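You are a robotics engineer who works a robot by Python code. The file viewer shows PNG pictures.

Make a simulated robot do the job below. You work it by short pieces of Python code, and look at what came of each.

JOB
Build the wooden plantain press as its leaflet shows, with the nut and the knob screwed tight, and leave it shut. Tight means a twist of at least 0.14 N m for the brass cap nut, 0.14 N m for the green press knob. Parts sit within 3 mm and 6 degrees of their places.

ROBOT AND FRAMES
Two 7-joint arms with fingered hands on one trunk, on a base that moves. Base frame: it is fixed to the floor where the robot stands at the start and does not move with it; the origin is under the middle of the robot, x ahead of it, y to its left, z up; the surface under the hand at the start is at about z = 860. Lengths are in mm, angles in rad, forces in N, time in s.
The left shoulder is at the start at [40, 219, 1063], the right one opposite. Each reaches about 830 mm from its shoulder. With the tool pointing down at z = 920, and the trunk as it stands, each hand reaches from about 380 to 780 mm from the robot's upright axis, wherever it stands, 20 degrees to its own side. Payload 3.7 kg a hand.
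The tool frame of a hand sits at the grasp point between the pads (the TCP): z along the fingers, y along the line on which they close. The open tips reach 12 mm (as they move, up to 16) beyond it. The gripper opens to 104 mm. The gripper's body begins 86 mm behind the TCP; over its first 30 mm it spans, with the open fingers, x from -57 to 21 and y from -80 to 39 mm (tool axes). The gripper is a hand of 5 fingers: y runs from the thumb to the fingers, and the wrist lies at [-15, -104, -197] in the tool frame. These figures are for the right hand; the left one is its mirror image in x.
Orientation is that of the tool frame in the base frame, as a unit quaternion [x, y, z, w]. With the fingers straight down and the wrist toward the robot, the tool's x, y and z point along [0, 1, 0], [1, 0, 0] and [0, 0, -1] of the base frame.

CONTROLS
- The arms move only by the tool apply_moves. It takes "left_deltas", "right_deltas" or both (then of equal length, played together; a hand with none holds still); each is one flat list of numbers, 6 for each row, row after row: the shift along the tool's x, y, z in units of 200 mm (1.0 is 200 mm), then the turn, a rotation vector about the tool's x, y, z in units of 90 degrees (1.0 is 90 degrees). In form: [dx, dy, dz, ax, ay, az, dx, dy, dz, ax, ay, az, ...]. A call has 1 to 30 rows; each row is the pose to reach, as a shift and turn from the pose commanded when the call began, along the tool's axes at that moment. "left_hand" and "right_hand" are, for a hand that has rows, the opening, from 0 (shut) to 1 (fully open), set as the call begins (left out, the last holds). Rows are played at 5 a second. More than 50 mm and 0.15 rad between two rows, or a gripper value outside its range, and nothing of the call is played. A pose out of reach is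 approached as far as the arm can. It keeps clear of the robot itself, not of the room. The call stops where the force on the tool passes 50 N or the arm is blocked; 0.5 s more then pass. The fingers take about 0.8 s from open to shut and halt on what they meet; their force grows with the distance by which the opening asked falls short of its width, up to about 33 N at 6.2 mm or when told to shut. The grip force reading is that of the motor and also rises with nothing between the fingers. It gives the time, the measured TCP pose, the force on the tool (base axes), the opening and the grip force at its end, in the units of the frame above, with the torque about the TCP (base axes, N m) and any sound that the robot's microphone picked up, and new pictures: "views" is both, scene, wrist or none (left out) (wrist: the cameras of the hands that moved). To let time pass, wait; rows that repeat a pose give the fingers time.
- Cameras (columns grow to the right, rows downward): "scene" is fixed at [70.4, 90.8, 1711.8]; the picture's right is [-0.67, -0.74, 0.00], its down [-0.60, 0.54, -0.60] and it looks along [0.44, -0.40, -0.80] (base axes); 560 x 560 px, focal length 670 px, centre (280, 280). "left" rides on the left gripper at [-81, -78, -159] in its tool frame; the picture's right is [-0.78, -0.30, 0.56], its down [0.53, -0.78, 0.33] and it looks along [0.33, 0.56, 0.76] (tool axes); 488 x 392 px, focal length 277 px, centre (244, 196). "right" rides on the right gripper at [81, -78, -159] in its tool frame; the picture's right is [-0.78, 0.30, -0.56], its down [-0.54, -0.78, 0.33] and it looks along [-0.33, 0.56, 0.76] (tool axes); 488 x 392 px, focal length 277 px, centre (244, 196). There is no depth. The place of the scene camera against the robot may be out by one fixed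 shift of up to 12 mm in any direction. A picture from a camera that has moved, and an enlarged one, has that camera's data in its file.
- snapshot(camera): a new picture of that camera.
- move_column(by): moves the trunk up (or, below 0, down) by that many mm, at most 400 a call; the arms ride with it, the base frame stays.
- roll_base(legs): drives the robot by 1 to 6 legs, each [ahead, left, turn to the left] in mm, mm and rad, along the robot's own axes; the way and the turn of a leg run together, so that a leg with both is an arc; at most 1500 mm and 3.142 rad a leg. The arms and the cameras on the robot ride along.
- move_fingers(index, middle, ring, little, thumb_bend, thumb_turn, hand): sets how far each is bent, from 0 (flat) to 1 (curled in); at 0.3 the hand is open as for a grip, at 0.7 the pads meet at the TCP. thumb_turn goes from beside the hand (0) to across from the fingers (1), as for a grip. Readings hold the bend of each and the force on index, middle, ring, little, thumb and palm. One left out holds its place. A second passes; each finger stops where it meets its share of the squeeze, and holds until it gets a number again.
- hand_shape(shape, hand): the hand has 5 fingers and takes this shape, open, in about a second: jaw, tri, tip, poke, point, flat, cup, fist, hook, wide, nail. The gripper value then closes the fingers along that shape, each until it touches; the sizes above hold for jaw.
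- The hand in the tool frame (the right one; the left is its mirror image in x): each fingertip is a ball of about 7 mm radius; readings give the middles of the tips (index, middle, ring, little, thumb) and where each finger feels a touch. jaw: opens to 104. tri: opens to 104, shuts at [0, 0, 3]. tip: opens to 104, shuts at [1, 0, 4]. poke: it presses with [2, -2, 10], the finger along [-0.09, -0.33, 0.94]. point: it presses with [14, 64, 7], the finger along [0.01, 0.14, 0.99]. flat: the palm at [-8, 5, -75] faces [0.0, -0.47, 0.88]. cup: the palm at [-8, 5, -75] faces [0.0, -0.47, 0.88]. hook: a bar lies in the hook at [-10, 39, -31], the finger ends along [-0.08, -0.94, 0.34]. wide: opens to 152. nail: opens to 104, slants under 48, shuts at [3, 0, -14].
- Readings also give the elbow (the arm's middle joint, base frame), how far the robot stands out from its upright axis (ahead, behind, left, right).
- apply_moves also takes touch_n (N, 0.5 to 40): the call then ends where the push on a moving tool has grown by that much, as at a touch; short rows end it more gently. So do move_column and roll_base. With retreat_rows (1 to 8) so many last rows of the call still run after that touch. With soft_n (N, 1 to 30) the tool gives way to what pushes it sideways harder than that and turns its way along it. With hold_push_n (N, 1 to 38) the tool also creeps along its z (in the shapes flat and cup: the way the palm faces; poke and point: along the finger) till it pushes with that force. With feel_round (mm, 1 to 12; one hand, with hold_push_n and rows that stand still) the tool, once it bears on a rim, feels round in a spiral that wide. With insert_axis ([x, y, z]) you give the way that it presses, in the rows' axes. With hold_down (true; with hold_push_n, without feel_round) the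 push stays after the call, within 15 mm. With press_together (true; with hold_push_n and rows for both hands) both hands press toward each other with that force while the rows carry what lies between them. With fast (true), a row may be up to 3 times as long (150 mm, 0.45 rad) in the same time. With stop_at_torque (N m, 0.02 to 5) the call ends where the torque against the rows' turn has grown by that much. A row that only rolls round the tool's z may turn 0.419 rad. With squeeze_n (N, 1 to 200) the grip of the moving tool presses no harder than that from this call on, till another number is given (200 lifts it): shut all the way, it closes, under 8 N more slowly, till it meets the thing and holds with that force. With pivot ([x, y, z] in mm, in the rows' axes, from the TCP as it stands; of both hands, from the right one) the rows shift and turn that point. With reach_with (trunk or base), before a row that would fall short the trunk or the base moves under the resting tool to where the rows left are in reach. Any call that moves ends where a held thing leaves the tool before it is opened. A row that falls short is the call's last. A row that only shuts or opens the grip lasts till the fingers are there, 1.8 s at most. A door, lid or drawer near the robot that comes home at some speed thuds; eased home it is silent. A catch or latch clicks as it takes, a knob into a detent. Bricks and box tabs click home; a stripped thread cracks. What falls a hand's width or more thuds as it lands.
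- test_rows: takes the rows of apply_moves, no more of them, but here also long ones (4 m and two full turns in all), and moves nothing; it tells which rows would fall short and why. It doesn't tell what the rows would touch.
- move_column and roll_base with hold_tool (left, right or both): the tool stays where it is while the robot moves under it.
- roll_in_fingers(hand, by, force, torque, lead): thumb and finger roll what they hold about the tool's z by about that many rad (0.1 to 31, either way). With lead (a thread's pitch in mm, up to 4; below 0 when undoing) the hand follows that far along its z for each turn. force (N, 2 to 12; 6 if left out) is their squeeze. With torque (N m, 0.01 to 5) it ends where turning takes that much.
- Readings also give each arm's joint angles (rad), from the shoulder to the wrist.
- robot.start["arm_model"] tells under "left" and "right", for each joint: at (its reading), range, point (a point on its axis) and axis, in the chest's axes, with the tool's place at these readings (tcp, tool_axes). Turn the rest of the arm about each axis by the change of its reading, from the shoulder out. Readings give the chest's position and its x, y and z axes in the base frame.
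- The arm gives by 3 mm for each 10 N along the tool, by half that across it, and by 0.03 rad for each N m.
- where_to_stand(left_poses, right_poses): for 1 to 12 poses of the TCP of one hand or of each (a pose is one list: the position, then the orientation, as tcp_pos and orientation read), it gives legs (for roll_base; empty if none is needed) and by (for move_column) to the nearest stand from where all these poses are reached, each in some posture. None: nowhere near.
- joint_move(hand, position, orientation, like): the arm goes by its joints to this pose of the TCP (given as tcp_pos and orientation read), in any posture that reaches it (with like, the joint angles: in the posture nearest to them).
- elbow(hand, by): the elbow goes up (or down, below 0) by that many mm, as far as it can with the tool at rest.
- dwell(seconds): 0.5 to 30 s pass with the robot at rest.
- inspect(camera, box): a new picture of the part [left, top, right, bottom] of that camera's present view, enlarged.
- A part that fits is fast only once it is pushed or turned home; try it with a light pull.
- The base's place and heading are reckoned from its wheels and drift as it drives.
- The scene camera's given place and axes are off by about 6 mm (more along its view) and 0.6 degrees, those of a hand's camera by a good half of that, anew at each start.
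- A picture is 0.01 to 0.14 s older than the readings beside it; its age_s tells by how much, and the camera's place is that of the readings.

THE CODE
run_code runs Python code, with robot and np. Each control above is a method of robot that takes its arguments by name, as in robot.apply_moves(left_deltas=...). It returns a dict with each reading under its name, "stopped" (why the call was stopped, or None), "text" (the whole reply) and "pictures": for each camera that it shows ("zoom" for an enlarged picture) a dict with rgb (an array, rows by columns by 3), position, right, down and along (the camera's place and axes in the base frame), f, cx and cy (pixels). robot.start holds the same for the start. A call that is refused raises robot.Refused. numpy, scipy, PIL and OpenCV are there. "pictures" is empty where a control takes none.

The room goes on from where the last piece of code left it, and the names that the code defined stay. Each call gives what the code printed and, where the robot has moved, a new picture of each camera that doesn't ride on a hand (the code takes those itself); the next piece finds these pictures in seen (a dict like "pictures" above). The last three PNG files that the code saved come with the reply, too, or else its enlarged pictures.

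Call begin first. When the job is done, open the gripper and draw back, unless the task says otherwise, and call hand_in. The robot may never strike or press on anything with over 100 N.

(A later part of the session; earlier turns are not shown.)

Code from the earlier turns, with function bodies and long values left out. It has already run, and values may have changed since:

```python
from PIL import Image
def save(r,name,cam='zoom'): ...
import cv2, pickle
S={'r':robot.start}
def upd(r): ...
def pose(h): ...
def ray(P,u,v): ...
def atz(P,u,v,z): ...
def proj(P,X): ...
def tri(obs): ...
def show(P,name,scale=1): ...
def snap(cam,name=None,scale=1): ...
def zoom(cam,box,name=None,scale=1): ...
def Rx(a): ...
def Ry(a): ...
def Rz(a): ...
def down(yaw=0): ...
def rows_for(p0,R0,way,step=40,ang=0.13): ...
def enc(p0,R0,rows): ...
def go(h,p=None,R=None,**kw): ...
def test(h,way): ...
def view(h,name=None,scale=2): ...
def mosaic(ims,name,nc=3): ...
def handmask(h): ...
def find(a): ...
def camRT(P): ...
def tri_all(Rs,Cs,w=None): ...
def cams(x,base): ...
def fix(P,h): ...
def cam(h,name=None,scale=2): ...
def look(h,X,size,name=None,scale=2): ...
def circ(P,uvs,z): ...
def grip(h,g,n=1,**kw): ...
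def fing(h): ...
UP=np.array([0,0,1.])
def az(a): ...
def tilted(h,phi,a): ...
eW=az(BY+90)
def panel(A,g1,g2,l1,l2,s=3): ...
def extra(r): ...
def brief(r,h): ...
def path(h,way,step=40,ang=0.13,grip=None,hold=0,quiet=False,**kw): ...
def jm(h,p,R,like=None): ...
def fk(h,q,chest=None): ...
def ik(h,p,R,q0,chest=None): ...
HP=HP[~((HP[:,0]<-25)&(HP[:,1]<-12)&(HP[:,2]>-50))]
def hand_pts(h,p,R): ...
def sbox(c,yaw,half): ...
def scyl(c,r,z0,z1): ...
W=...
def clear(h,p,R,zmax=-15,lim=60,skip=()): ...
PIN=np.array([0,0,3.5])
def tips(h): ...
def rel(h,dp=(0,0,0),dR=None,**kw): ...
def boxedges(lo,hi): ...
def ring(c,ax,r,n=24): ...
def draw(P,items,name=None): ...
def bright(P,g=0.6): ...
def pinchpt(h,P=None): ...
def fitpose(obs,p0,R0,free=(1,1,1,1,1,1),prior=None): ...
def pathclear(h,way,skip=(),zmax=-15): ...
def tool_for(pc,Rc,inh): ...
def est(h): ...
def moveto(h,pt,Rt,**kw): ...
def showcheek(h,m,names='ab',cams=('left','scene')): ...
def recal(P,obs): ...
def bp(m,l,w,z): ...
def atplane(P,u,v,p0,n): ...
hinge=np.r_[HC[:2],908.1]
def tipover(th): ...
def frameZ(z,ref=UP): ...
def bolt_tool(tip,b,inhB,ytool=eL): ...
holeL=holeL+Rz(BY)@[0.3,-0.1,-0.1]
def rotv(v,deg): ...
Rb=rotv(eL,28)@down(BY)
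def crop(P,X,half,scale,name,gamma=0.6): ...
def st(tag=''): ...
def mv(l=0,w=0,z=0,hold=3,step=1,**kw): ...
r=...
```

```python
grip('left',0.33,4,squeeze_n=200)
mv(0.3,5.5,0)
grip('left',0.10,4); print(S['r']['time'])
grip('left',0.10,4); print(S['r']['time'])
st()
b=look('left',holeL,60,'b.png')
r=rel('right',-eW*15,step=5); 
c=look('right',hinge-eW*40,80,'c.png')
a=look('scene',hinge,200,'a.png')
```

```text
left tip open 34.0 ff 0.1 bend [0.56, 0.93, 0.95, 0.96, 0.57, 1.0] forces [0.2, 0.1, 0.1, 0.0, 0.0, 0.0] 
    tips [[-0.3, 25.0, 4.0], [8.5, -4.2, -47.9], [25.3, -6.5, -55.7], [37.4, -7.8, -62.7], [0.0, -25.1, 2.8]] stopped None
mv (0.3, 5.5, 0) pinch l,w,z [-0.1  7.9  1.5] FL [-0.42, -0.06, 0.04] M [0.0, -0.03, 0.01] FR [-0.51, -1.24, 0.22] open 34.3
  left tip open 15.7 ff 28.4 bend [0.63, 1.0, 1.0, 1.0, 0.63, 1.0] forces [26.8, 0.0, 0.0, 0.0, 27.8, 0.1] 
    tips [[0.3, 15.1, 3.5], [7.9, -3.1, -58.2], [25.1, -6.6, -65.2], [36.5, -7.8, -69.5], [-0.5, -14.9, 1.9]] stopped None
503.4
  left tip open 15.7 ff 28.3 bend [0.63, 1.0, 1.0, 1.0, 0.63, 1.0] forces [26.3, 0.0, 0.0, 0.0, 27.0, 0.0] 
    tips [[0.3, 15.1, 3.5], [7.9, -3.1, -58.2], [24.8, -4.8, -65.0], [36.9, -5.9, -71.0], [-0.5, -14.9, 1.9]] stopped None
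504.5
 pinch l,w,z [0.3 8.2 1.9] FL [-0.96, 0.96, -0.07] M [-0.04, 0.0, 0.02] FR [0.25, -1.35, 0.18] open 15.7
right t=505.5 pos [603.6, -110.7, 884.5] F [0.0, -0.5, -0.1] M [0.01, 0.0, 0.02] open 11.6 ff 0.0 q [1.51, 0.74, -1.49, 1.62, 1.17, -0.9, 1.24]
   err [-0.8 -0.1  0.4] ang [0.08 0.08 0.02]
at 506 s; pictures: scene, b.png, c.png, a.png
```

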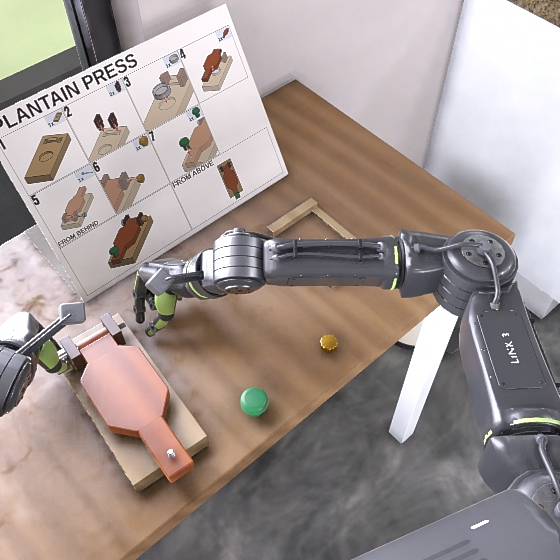

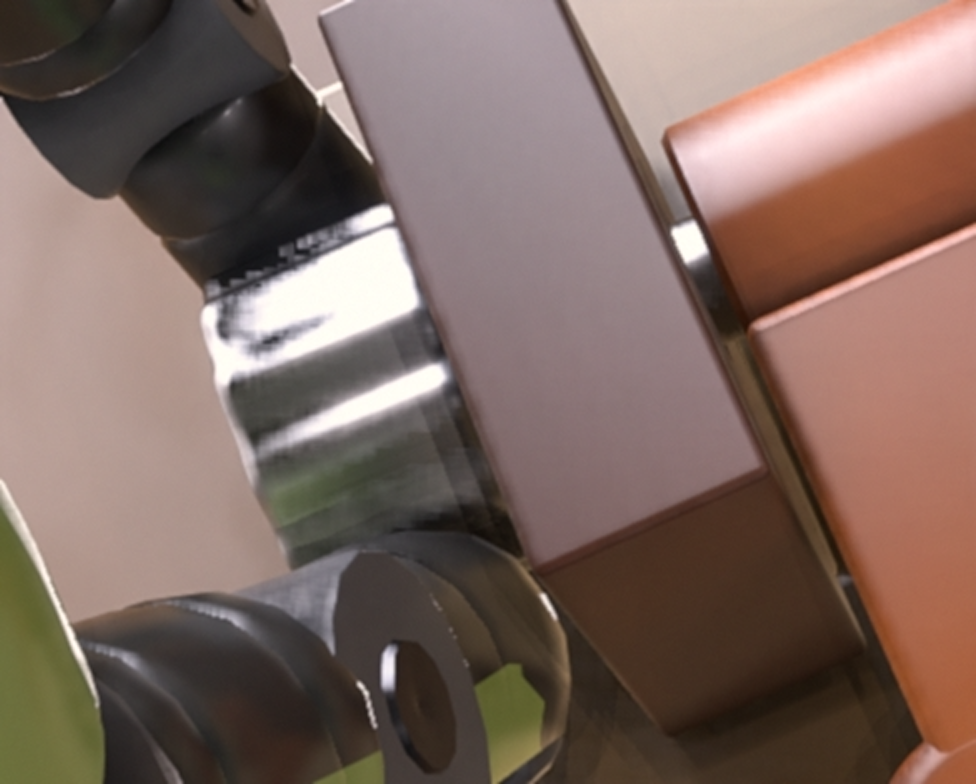

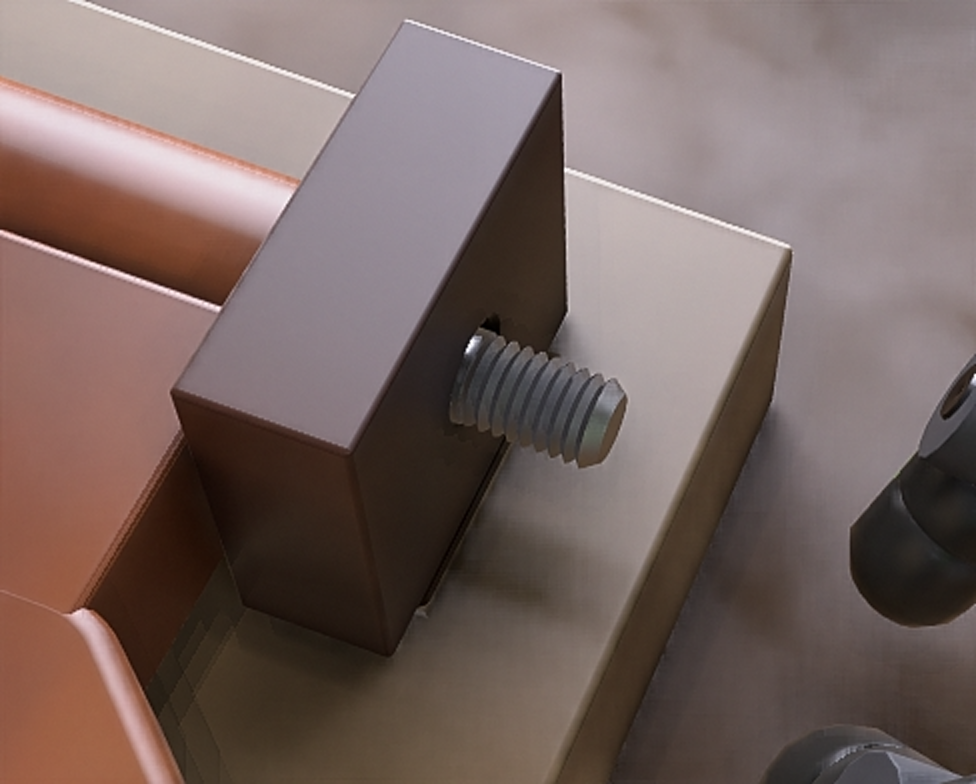

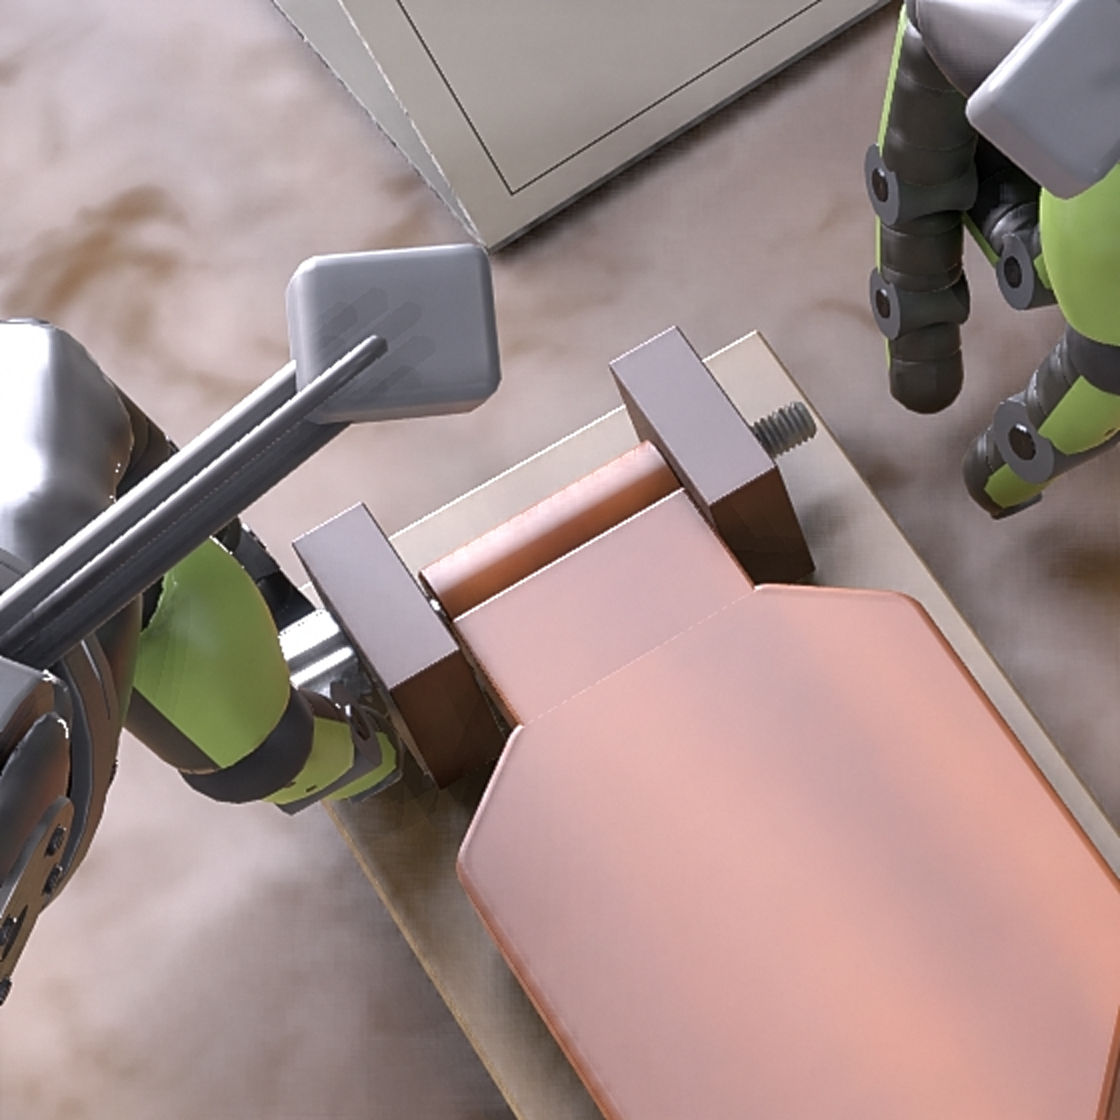

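```python
print(HP.shape,HP.min(0),HP.max(0))
def Rn(a,rho):
    s,c=np.sin(np.radians(a)),np.cos(np.radians(a))
    z=eW*c-UP*s; x=eW*s+UP*c
    return rotv(eW,rho)@np.array([x,np.cross(z,x),z]).T
holeR=hinge-eW*37.6
def mincl(h,p,R,keys,zmax=-15):
    X=hand_pts(h,p,R)[HP[:,2]<zmax]; return {k:W[k](X).min() for k in keys}
for off in (26,14):
  print('pinch offset from cheek',off)
  for a_ in (0,15,30,45,60):
    out=[]
    for rho in range(-60,121,15):
        R=Rn(a_,rho); p=holeR-eW*off-R@PIN
        m=mincl('right',p,R,('table','base','leaflet','chR','cradle','lever','knob'))
        k=min(m,key=m.get); out.append('%d:%d%s'%(rho,m[k],k[0]))
    print(a_,' '.join(out))
Z=robot.inspect(camera='scene',box=[60,90,260,240])['pictures']['zoom']['rgb']
Image.fromarray(cv2.resize(Z,None,fx=2,fy=2,interpolation=cv2.INTER_CUBIC)).save('a.png')
```

```text
(16558, 3) [ -56. -152. -246.] [102.  46.  12.]
pinch offset from cheek 26
0 -60:-19t -45:-19t -30:-19t -15:-19t 0:-7t 15:-11t 30:-10t 45:-5t 60:0t 75:4t 90:2t 105:-1l 120:-13l
15 -60:-19t -45:-19t -30:-11t -15:4t 0:1t 15:0t 30:0t 45:3t 60:7t 75:0l 90:-26l 105:-44l 120:-49l
30 -60:-19t -45:-2t -30:19t -15:15t 0:13t 15:12t 30:12t 45:13t 60:4l 75:-33l 90:-49l 105:-49l 120:-49l
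45 -60:-19t -45:16b -30:21b -15:25l 0:26t 15:25t 30:24b 45:17b 60:-18l 75:-49l 90:-49l 105:-49l 120:-49l
60 -60:-14k -45:7k -30:18b -15:20l 0:24l 15:29c 30:22b 45:14b 60:-31l 75:-49l 90:-49l 105:-49l 120:-49l
pinch offset from cheek 14
0 -60:-19t -45:-19t -30:-19t -15:-19t 0:-7t 15:-11t 30:-10t 45:-5t 60:0t 75:4t 90:2t 105:-2l 120:-14l
15 -60:-19t -45:-19t -30:-11t -15:4t 0:1t 15:0t 30:0t 45:3t 60:7t 75:0l 90:-27l 105:-45l 120:-49l
30 -60:-19t -45:-2t -30:13b -15:15t 0:13t 15:12t 30:12t 45:10b 60:4l 75:-34l 90:-49l 105:-49l 120:-49l
45 -60:-19t -45:5b -30:13b -15:14l 0:18l 15:23c 30:16b 45:9b 60:-18l 75:-49l 90:-49l 105:-49l 120:-49l
60 -60:-16k -45:1b -30:7l -15:9l 0:15l 15:19c 30:16b 45:7b 60:-32l 75:-49l 90:-49l 105:-49l 120:-49l
at 506 s; pictures: a.png
```

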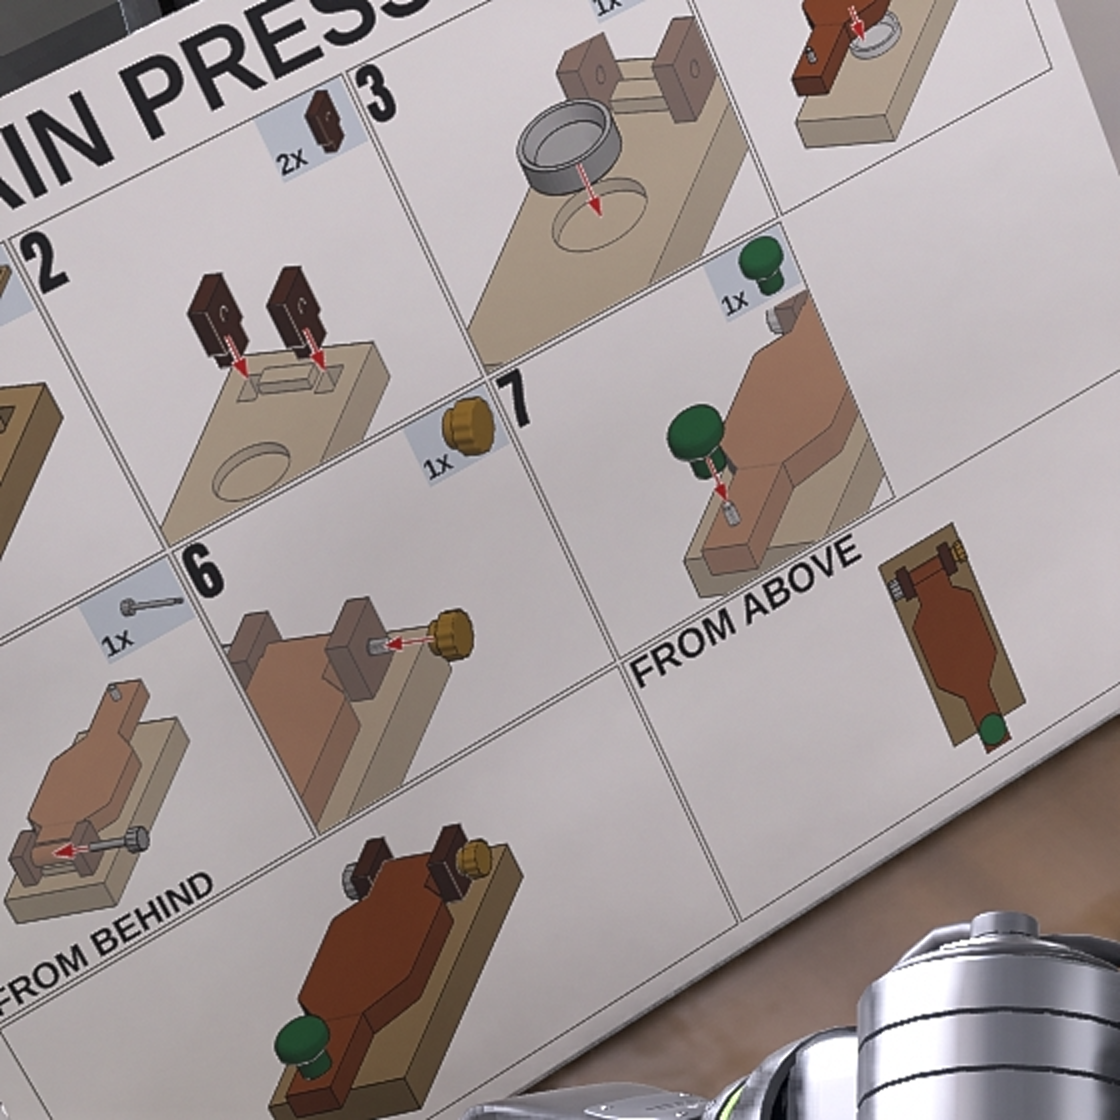

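```python
A=42
way=[(holeR-eW*30-Rn(A,r_)@PIN,Rn(A,r_)) for r_ in (0,-20,-35,0,25,45)]
test('right',way)
q=np.array(S['r']['right_joint angles'])
for p,R in way:
    q,e=ik('right',p,R,q); print(np.round(q,2),round(e,2))
nutp=np.array([403.9,-291.8,872.5])
for phi in (-60,-30,0,30):
    R=tilted('right',phi,A); p=nutp-R@PIN
    print(phi, np.round(p+R@[81,-78,-159])); clear('right',p,R)
    q,e=ik('right',p,R,np.array(S['r']['right_joint angles'])); print(np.round(q,2),round(e,2))
    test('right',[(np.array([520,-200,990.]),Rb),(p+UP*80,R),(p,R)])
```

```text
every row is in reach
right fingertips at the last pose, as now bent (base frame): [[614.0, -96.0, 899.0], [617.0, -141.0, 930.0], [608.0, -157.0, 927.0], [604.0, -170.0, 925.0], [594.0, -96.0, 918.0]]
[ 1.39  0.84 -1.39  1.63  1.33 -0.62  1.22] 0.0
[ 1.1   0.87 -1.16  1.78  0.75 -0.46  1.39] 0.01
[ 0.82  0.81 -0.91  1.81  0.37 -0.35  1.39] 0.01
[ 1.06  0.73 -0.9   1.63  1.18 -0.88  1.1 ] 0.01
[ 1.21  0.59 -0.9   1.31  1.46 -1.24  1.08] 0.01
[ 1.32  0.43 -0.91  0.92  1.59 -1.52  1.06] 0.01
-60 [ 252. -185.  939.]
  clear {'table': (18, [14, 34, -16]), 'knob': (53, [22, 26, -84]), 'nut': (18, [-4, 0, -24])}
[ 1.87  1.21 -2.    2.51  0.6  -1.41  0.67] 12.4
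right hand would fall short: row 2, 3 (row 2: joint 4 at its end (1 is at the shoulder); short by 7.0 mm and 0.052 rad; the last pose is in reach with the trunk moved by 100.0 mm; with reach_with the robot looks for a place from which the rows are in reach)
right fingertips at the last pose, as now bent (base frame): [[414.0, -283.0, 871.0], [386.0, -268.0, 916.0], [387.0, -275.0, 932.0], [388.0, -279.0, 946.0], [391.0, -296.0, 873.0]]
-30 [ 219. -275.  939.]
  clear {'table': (18, [14, 34, -16]), 'nut': (18, [-4, 0, -24])}
[ 1.41  1.62 -1.54  2.51  0.8  -0.76 -0.09] 0.01
every row is in reach
right fingertips at the last pose, as now bent (base frame): [[409.0, -278.0, 871.0], [378.0, -279.0, 916.0], [382.0, -285.0, 932.0], [385.0, -288.0, 946.0], [396.0, -302.0, 873.0]]
0 [ 235. -370.  939.]
  clear {'table': (18, [14, 34, -16]), 'nut': (18, [-4, 0, -24])}
[ 1.61  1.69 -1.71  2.25  1.9  -0.62 -1.48] 0.05
every row is in reach
right fingertips at the last pose, as now bent (base frame): [[403.0, -277.0, 871.0], [376.0, -294.0, 916.0], [382.0, -297.0, 932.0], [387.0, -298.0, 946.0], [403.0, -304.0, 873.0]]
30 [ 297. -444.  939.]
  clear {'table': (18, [14, 34, -16]), 'nut': (18, [-4, 0, -24])}
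[ 1.39  1.54 -1.48  1.92  2.42 -1.06 -2.24] 0.04
every row is in reach
right fingertips at the last pose, as now bent (base frame): [[396.0, -279.0, 871.0], [381.0, -307.0, 916.0], [389.0, -306.0, 932.0], [393.0, -305.0, 946.0], [410.0, -302.0, 873.0]]
at 506 s; pictures: scene
```

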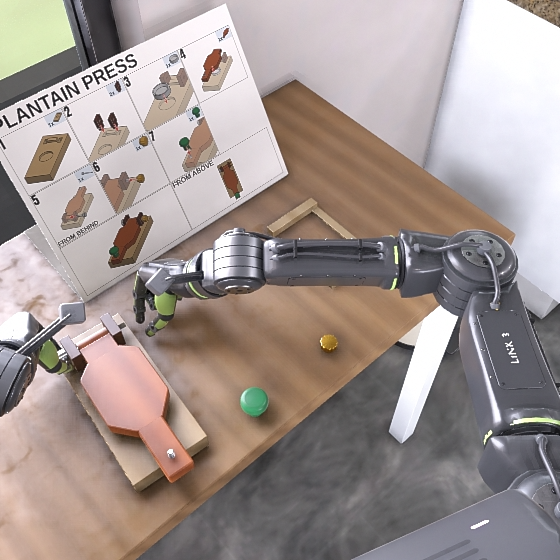

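```python
Ps=cam('scene'); print('table corner',atz(Ps,513,243,860))
Rp=tilted('right',0,A); pp=nutp-Rp@PIN
p0,R0=pose('right')
way=[(p0-eW*30+UP*50,R0),(np.array([540,-220,1000.]),rotv(UP,45)@down(0)),(np.array([470,-280,980.]),tilted('right',0,20)),(pp+UP*60,Rp)]
pathclear('right',way); test('right',way)
q=np.array(S['r']['right_joint angles'])
for p,R in rows_for(p0,R0,way,60,0.35):
    q,e=ik('right',p,R,q); o=fk('right',q); print(np.round(q,2),round(e,1),np.round(o[2][3]) if len(o)>2 else '')
```

```text
table corner [ 344.626 -657.488  860.   ]
  pathclear {'table': 31, 'base': 39, 'chR': 47, 'lever': 43}
every row is in reach
right fingertips at the last pose, as now bent (base frame): [[403.0, -277.0, 931.0], [376.0, -293.0, 976.0], [382.0, -296.0, 992.0], [386.0, -297.0, 1006.0], [403.0, -304.0, 933.0]]
[ 1.58  0.81 -1.44  1.62  1.31 -0.96  1.13] 0.0 [ 274. -435. 1062.]
[ 1.62  0.86 -1.39  1.6   1.49 -1.03  0.66] 0.0 [ 262. -446. 1071.]
[ 1.66  0.89 -1.35  1.57  1.63 -1.15  0.24] 0.0 [ 255. -452. 1080.]
[ 1.7   0.91 -1.31  1.54  1.73 -1.3  -0.12] 0.0 [ 249. -456. 1090.]
[ 1.65  1.02 -1.26  1.63  1.82 -1.29 -0.44] 0.0 [ 224. -477. 1078.]
[ 1.6   1.11 -1.21  1.69  1.92 -1.3  -0.78] 0.0 [ 199. -494. 1069.]
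[ 1.55  1.2  -1.17  1.73  2.03 -1.34 -1.12] 0.0 [ 173. -507. 1062.]
[ 1.47  1.45 -1.19  2.02  2.   -1.07 -1.21] 0.0 [ 100. -530. 1059.]
[ 1.43  1.69 -1.3   2.25  1.99 -0.77 -1.39] 0.0 [  23. -535. 1065.]
at 506 s; pictures: scene
```

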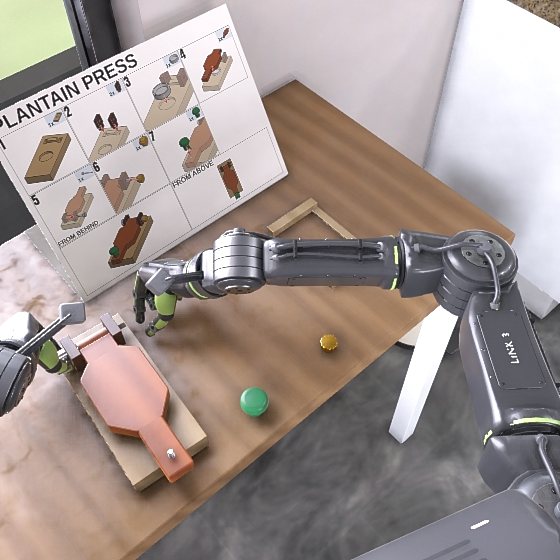

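```python
grip('left',0.33,3)
r=path('right',way,grip=0.42,squeeze_n=200); extra(r); st()
c=look('right',nutp,90,'c.png'); a=look('scene',nutp,110,'a.png')
print(proj(c,nutp),proj(a,nutp))
```

```text
left tip open 35.6 ff 0.1 bend [0.56, 0.93, 0.96, 0.97, 0.56, 1.0] forces [0.0, 0.0, 0.1, 0.1, 0.0, 0.1] 
    tips [[0.1, 25.7, 3.4], [9.7, -3.1, -46.6], [25.5, -6.8, -56.0], [36.2, -7.8, -61.7], [-0.2, -26.4, 3.3]] stopped None
right t=511.7 pos [399.6, -289.2, 935.5] F [-0.2, -0.4, 0.0] M [0.0, 0.02, -0.02] open 44.8 ff 0.0 q [1.31, 1.69, -1.18, 2.26, 1.97, -0.76, -1.36]
   err [-2.   2.6  0.4] ang [-0.32 -0.09 -0.12]
 pinch l,w,z [1.1 8.  3.1] FL [0.1, 0.17, -0.1] M [-0.03, -0.01, -0.01] FR [-0.02, -0.1, -0.07] open 35.6
[486.447 391.927] [564.226 558.487]
at 512 s; pictures: scene, c.png, a.png
```

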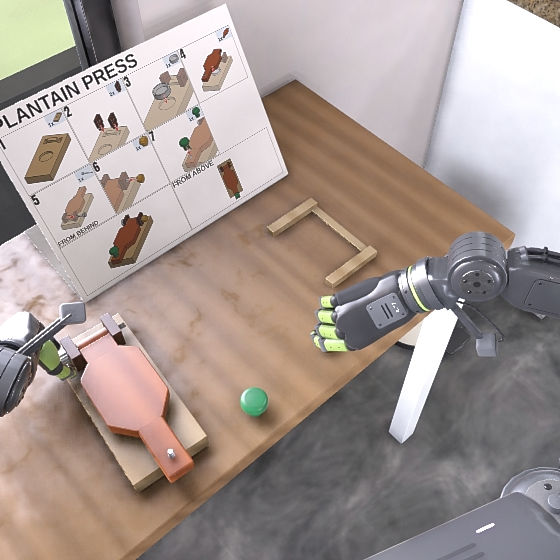

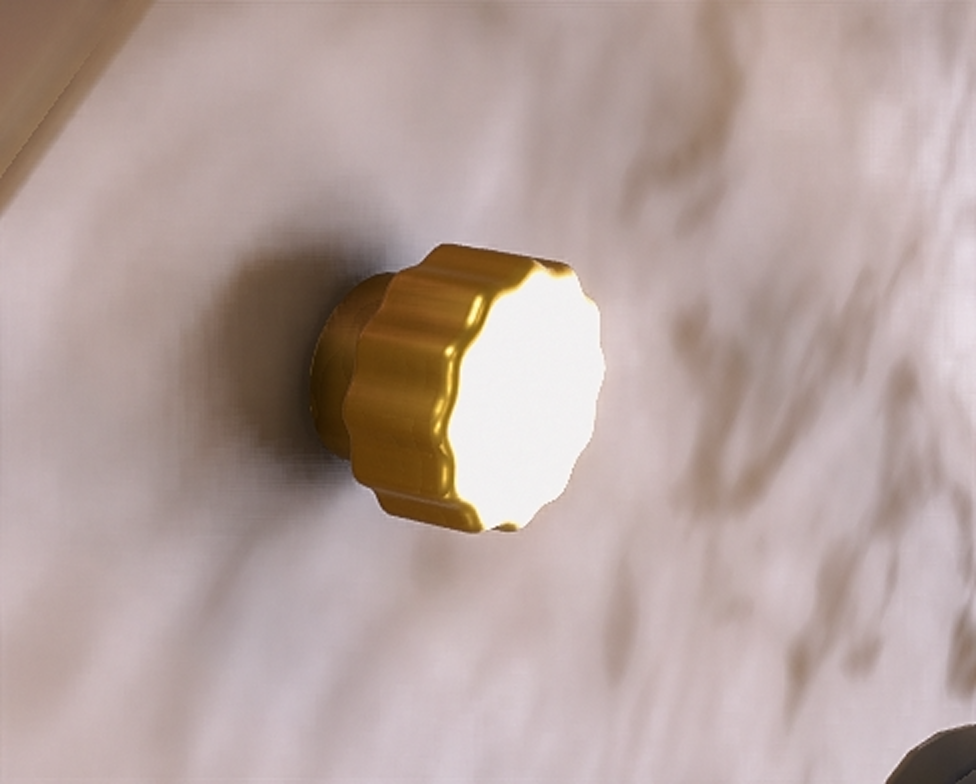

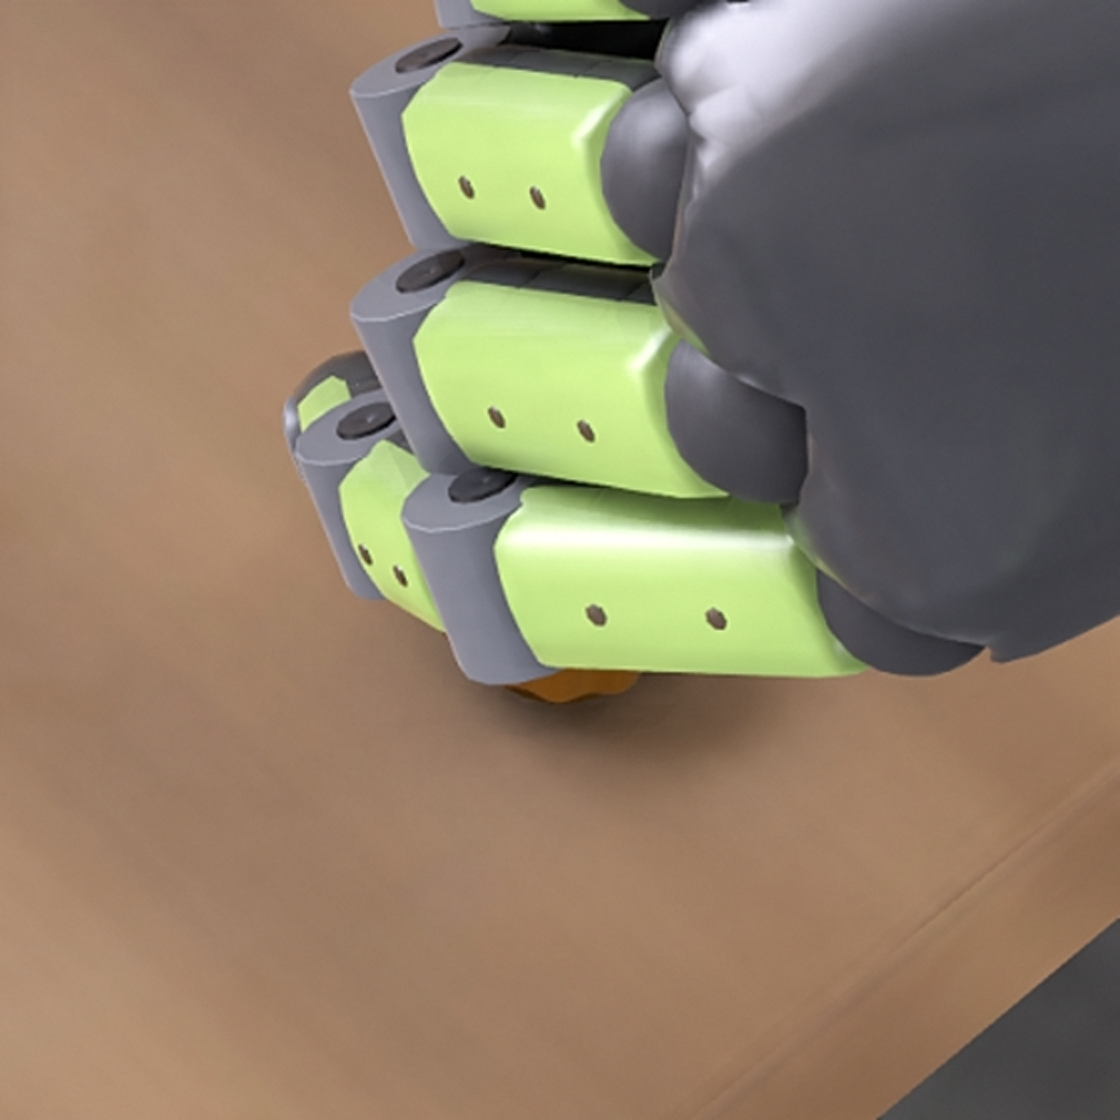

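```python
def nutmodel(rb=9,h1=6.5,H=17.3,rh=13):
    Z=[0,0,1.]
    return ring([0,0,0],Z,rb)+ring([0,0,h1],Z,rh)+ring([0,0,H],Z,rh)+[(np.zeros(3),np.array([0,0,H]))]
NUT=nutmodel()
draw(c,[(NUT,np.array([403.9,-291.8,860]),np.eye(3))],'c.png')
top=[(535,262),(572,266),(600,305),(606,365),(598,420),(570,490),(520,530),(478,532),(445,497),(440,420),(448,350),(480,297)]
for z in (876.5,877.3,878): print(z,circ(c,top,z))
low=[(445,243),(398,272),(360,330),(342,405),(352,475),(385,513)]
for z in (866,867,868): print(z,circ(c,low,z))
print(circ(c,[(392,272),(350,292),(322,333),(310,385),(316,430),(345,457)],860.3))
```

```text
876.5 (array([ 404.16 , -291.369]), np.float64(25.986269378049162), array([-0.4, -0.2,  0.1, -0.1,  0.1,  0.5, -0.3, -0.2,  0. , -0.5,  0.7,  0.2]))
877.3 (array([ 403.047, -291.874]), np.float64(25.811405813794476), array([-0.4, -0.2,  0.1, -0.1,  0.1,  0.5, -0.3, -0.2,  0. , -0.5,  0.7,  0.2]))
878 (array([ 402.072, -292.316]), np.float64(25.658400195086564), array([-0.4, -0.2,  0.1, -0.1,  0.1,  0.5, -0.3, -0.2,  0. , -0.4,  0.7,  0.2]))
866 (array([ 404.706, -291.211]), np.float64(25.786629211120097), array([ 0. , -0.1,  0. ,  0. , -0. , -0. ]))
867 (array([ 403.423, -291.793]), np.float64(25.587330852324357), array([ 0. , -0.1,  0. ,  0. , -0. , -0. ]))
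868 (array([ 402.139, -292.374]), np.float64(25.388032493530048), array([ 0. , -0.1,  0. ,  0. , -0. , -0. ]))
(array([ 403.116, -291.793]), np.float64(17.584500139664918), array([ 0.1, -0.1, -0. ,  0. ,  0.1, -0.1]))
at 512 s; pictures: c.png
```

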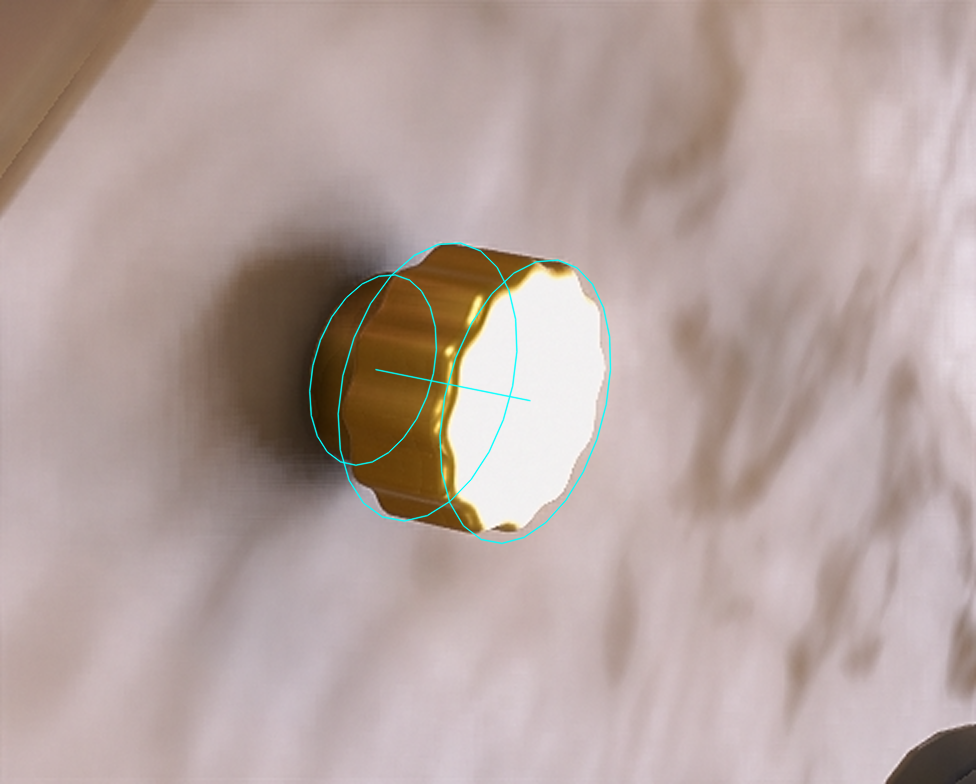

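```python
NUT=nutmodel(8.8,7,17.2,13)
nutp=np.array([403.5,-291.8,872.3]); pp=nutp-Rp@PIN
r=moveto('right',pp+UP*14,Rp,step=20)
r=moveto('right',pp+UP*1,Rp,step=5,touch_n=4); extra(r)
pe,Re=est('right'); print('pinch',pe+Re@PIN, tips('right')[[0,4]])
c=look('right',nutp,90); draw(c,[(NUT,np.array([403.5,-291.8,860]),np.eye(3)),([(pe+Re@[0,-20,3.5],pe+Re@[0,20,3.5])],np.zeros(3),np.eye(3),(255,0,0))],'c.png')
```

```text
right t=513.3 pos [401.3, -292.7, 889.2] F [0.0, -0.2, 0.9] M [0.0, 0.0, -0.04] open 44.8 ff 0.1 q [1.22, 1.7, -1.28, 2.26, 1.95, -0.61, -1.46]
   err [ 0.8 -1.7  0.3] ang [ 0.05 -0.18 -0.25]
right t=514.4 pos [399.7, -290.8, 876.8] F [-0.1, 0.9, 0.7] M [-0.01, -0.01, 0.01] open 44.8 ff 0.0 q [1.2, 1.69, -1.31, 2.26, 1.95, -0.58, -1.5]
   err [-1.2  0.9  1. ] ang [ 0.23 -0.04  0.28]
pinch [ 402.318 -291.163  874.268] [[ 401.781 -262.38   875.176]
 [ 402.754 -320.375  874.831]]
at 514 s; pictures: scene, c.png
```

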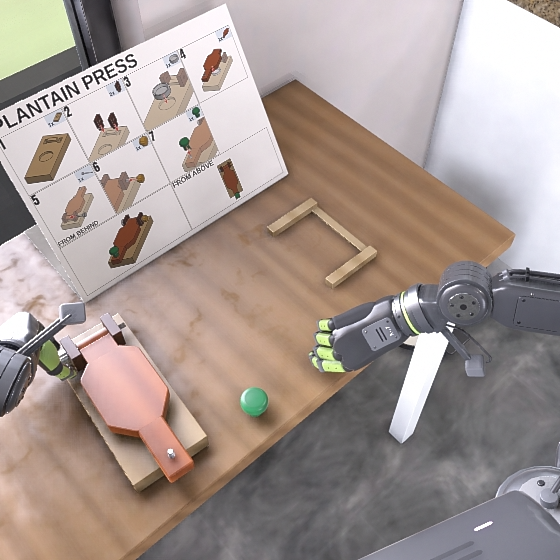

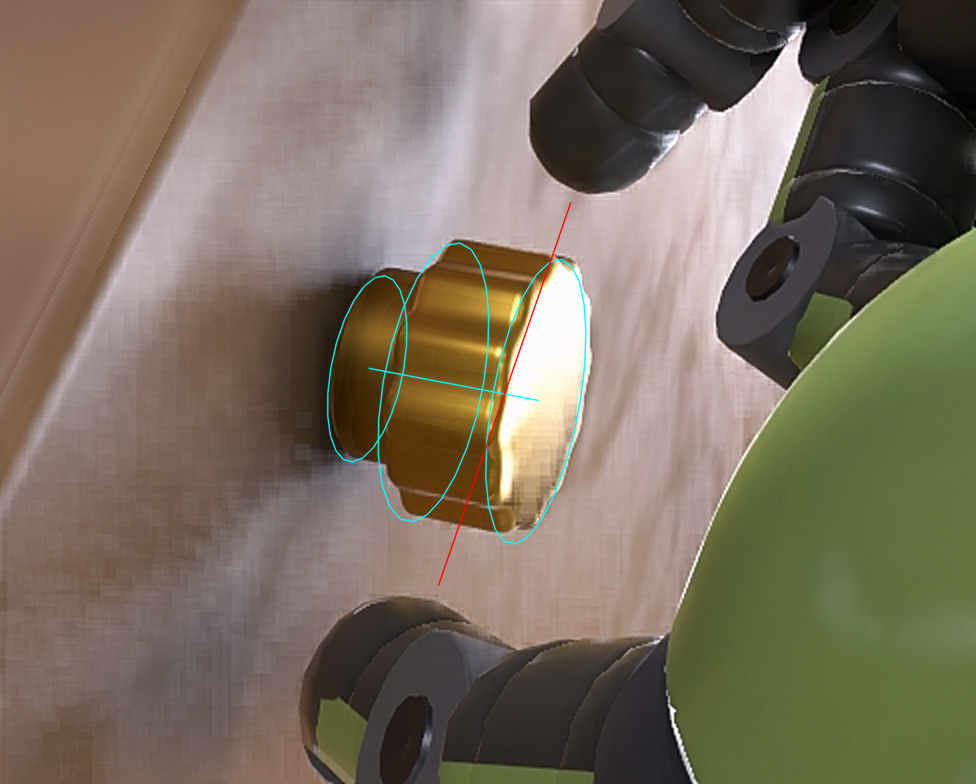

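```python
r=moveto('right',pp,Rp,step=2,hold=2)
pe,Re=est('right'); print('pinch',pe+Re@PIN)
grip('right',0.27,4)
grip('right',0.0,8,squeeze_n=20)
print(S['r'].get('right_touch'),S['r']['right_mean force'])
pe,Re=est('right'); print('pinch',pe+Re@PIN)
c=look('right',nutp,90); draw(c,[(NUT,np.array([403.5,-291.8,860]),np.eye(3)),([(pe+Re@[0,-20,3.5],pe+Re@[0,20,3.5])],np.zeros(3),np.eye(3),(255,0,0))],'c.png')
```

```text
right t=515.3 pos [401.5, -291.8, 873.0] F [0.3, 0.9, -0.4] M [0.02, -0.01, 0.01] open 44.8 ff 0.0 q [1.19, 1.69, -1.31, 2.26, 1.93, -0.58, -1.49]
   err [ 0.6 -0.4 -1.8] ang [0.07 0.29 0.02]
pinch [ 404.646 -291.868  870.326]
  right tip open 30.9 ff 0.2 bend [0.58, 0.93, 0.95, 0.96, 0.58, 1.0] forces [0.1, 0.0, 0.1, 0.0, 0.0, 0.0] 
    tips [[-0.2, 21.0, 3.8], [-7.9, -4.1, -47.8], [-25.5, -7.2, -56.6], [-36.2, -7.7, -61.2], [-0.1, -22.5, 2.7]] stopped None
  right tip open 17.0 ff 19.8 bend [0.63, 1.0, 1.0, 1.0, 0.63, 1.0] forces [20.0, 0.0, 0.1, 0.0, 20.1, 0.0] 
    tips [[1.4, 16.6, 3.3], [-7.6, -2.2, -58.9], [-24.9, -3.7, -65.9], [-36.6, -5.0, -71.2], [2.2, -16.6, 3.5]] stopped None
[[0.9, 11.9, 4.4], None, None, None, [0.4, -12.7, 3.0]] [0.34, 0.07, 1.66]
pinch [ 404.631 -291.998  870.771]
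at 520 s; pictures: scene, c.png
```

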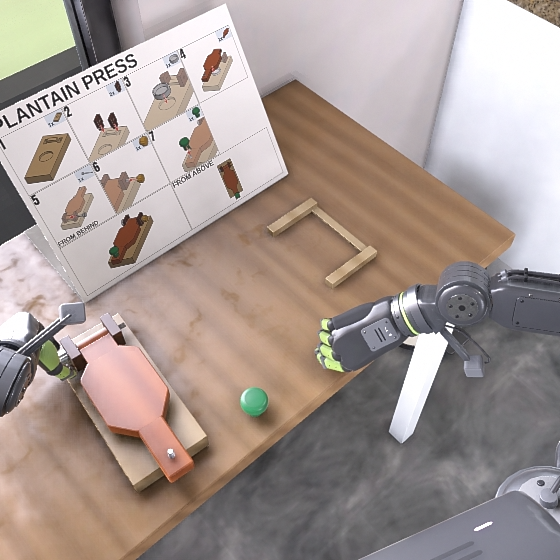

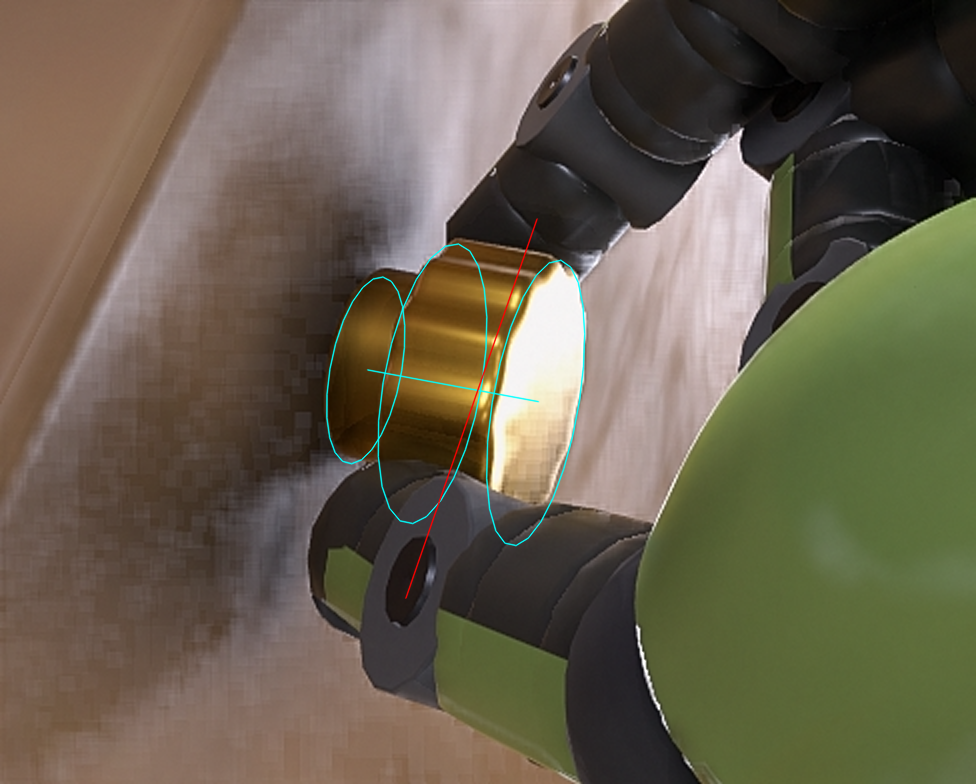

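```python
inhN=(Re.T@(np.array([403.5,-291.8,860])-pe),Re.T.copy()); print(inhN)
r=rel('right',UP*12,step=4); r=rel('right',UP*50,step=15); extra(r)
def shownut(name='c.png',size=70):
    pe,Re=est('right'); pn=pe+Re@inhN[0]; Rn_=Re@inhN[1]
    c=look('right',pn+Rn_[:,2]*6,size); draw(c,[(NUT,pn,Rn_)],name); return c,pn,Rn_
c,pn,Rn_=shownut(); fing('right')
```

```text
(array([ 8.012,  0.193, 10.787]), array([[-0.746, -0.   , -0.666],
       [-0.001,  1.   ,  0.001],
       [ 0.666,  0.001, -0.746]]))
right t=520.7 pos [402.5, -291.7, 886.3] F [0.8, 0.0, -0.7] M [-0.03, 0.01, 0.02] open 17.0 ff 20.1 q [1.21, 1.69, -1.28, 2.26, 1.94, -0.61, -1.46]
   err [1.  0.2 0.8] ang [0. 0. 0.]
right t=521.9 pos [400.0, -292.1, 936.6] F [-0.3, -0.1, -0.9] M [0.01, 0.06, -0.02] open 16.8 ff 19.8 q [1.29, 1.69, -1.16, 2.25, 2.0, -0.76, -1.38]
   err [-2.5 -0.4  0.3] ang [-0.    0.15  0.  ]
  right tip open 16.8 ff 19.8 bend [0.63, 1.0, 1.0, 1.0, 0.63, 1.0] forces [19.7, 0.1, 0.0, 0.0, 19.8, 0.0] 
    tips [[1.4, 16.6, 3.3], [-7.6, -2.2, -58.9], [-24.9, -3.7, -65.9], [-36.6, -5.0, -71.2], [-0.3, -15.7, 3.1]] stopped None
at 522 s; pictures: scene, c.png
```

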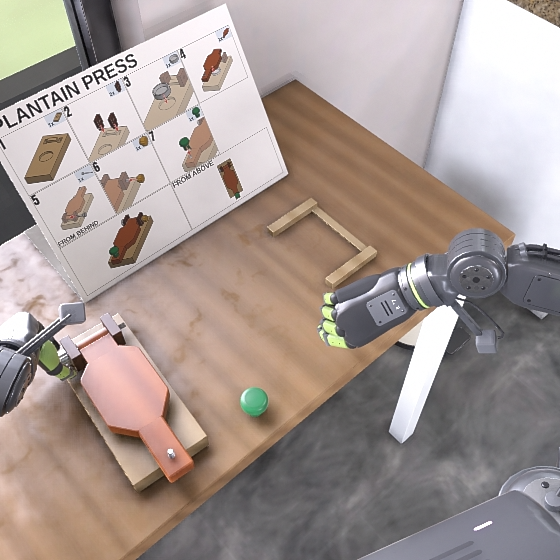

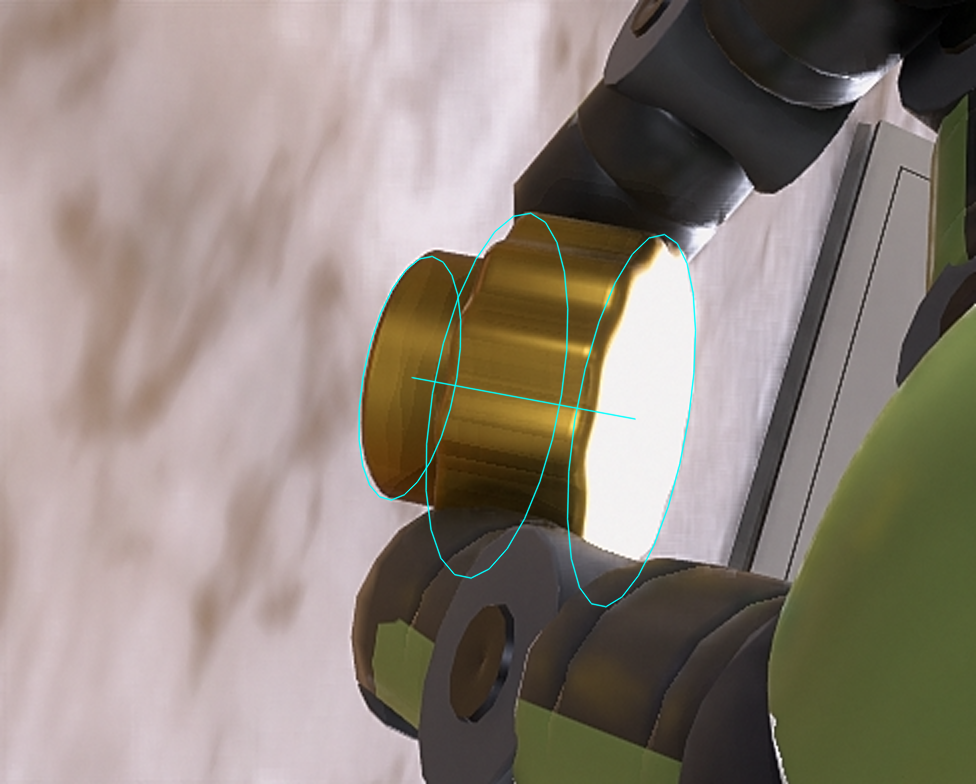

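```python
A=41.8
def nut_tool(X,rho):
    R=Rn(A,rho); return X-R@inhN[0],R
tipB=holeR-eW*13.3
p0,R0=pose('right')
way=[(np.array([470,-280,980.]),tilted('right',0,20)),(np.array([540,-220,990.]),rotv(UP,45)@down(0)),nut_tool(tipB-eW*45+UP*40,0),nut_tool(tipB-eW*20,0)]
pathclear('right',way,skip=('nut',)); test('right',way)
r=path('right',way); extra(r); st(); fing('right')
W.pop('nut',None)
c,pn,Rn_=shownut(size=130); print(pn,Rn_[:,2])
a=look('scene',tipB,130); draw(a,[(NUT,pn,Rn_),(ring(tipB,eW,4)+[(tipB,tipB+eW*13)],np.zeros(3),np.eye(3),(255,0,0))],'a.png')
```

```text
pathclear {'table': 24, 'base': 51, 'chR': 51, 'lever': 47}
every row is in reach
right fingertips at the last pose, as now bent (base frame): [[622.0, -111.0, 906.0], [599.0, -163.0, 942.0], [596.0, -179.0, 934.0], [594.0, -190.0, 928.0], [590.0, -110.0, 906.0]]
right t=526.9 pos [604.7, -111.6, 907.8] F [-0.1, -0.3, -0.1] M [0.01, 0.02, 0.03] open 16.8 ff 20.3 q [1.3, 0.85, -1.28, 1.64, 1.31, -0.66, 1.18]
   err [ 1.7  3.1 -1.5] ang [-0.09 -0.21 -0.32]
 pinch l,w,z [1.8 8.  0.6] FL [-0.11, -0.1, -0.06] M [0.02, 0.01, -0.02] FR [0.34, 0.07, 1.66] open 35.6
  right tip open 16.8 ff 20.3 bend [0.63, 1.0, 1.0, 1.0, 0.63, 1.0] forces [19.3, 0.0, 0.0, 0.1, 19.4, 0.1] 
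    tips [[1.4, 16.6, 3.3], [-7.6, -2.2, -58.9], [-24.9, -3.7, -65.9], [-36.6, -5.0, -71.2], [1.2, -15.5, 2.9]] stopped None
[605.87  -98.905 906.385] [-0.087 -0.996  0.003]
at 527 s; pictures: scene, c.png, a.png
```

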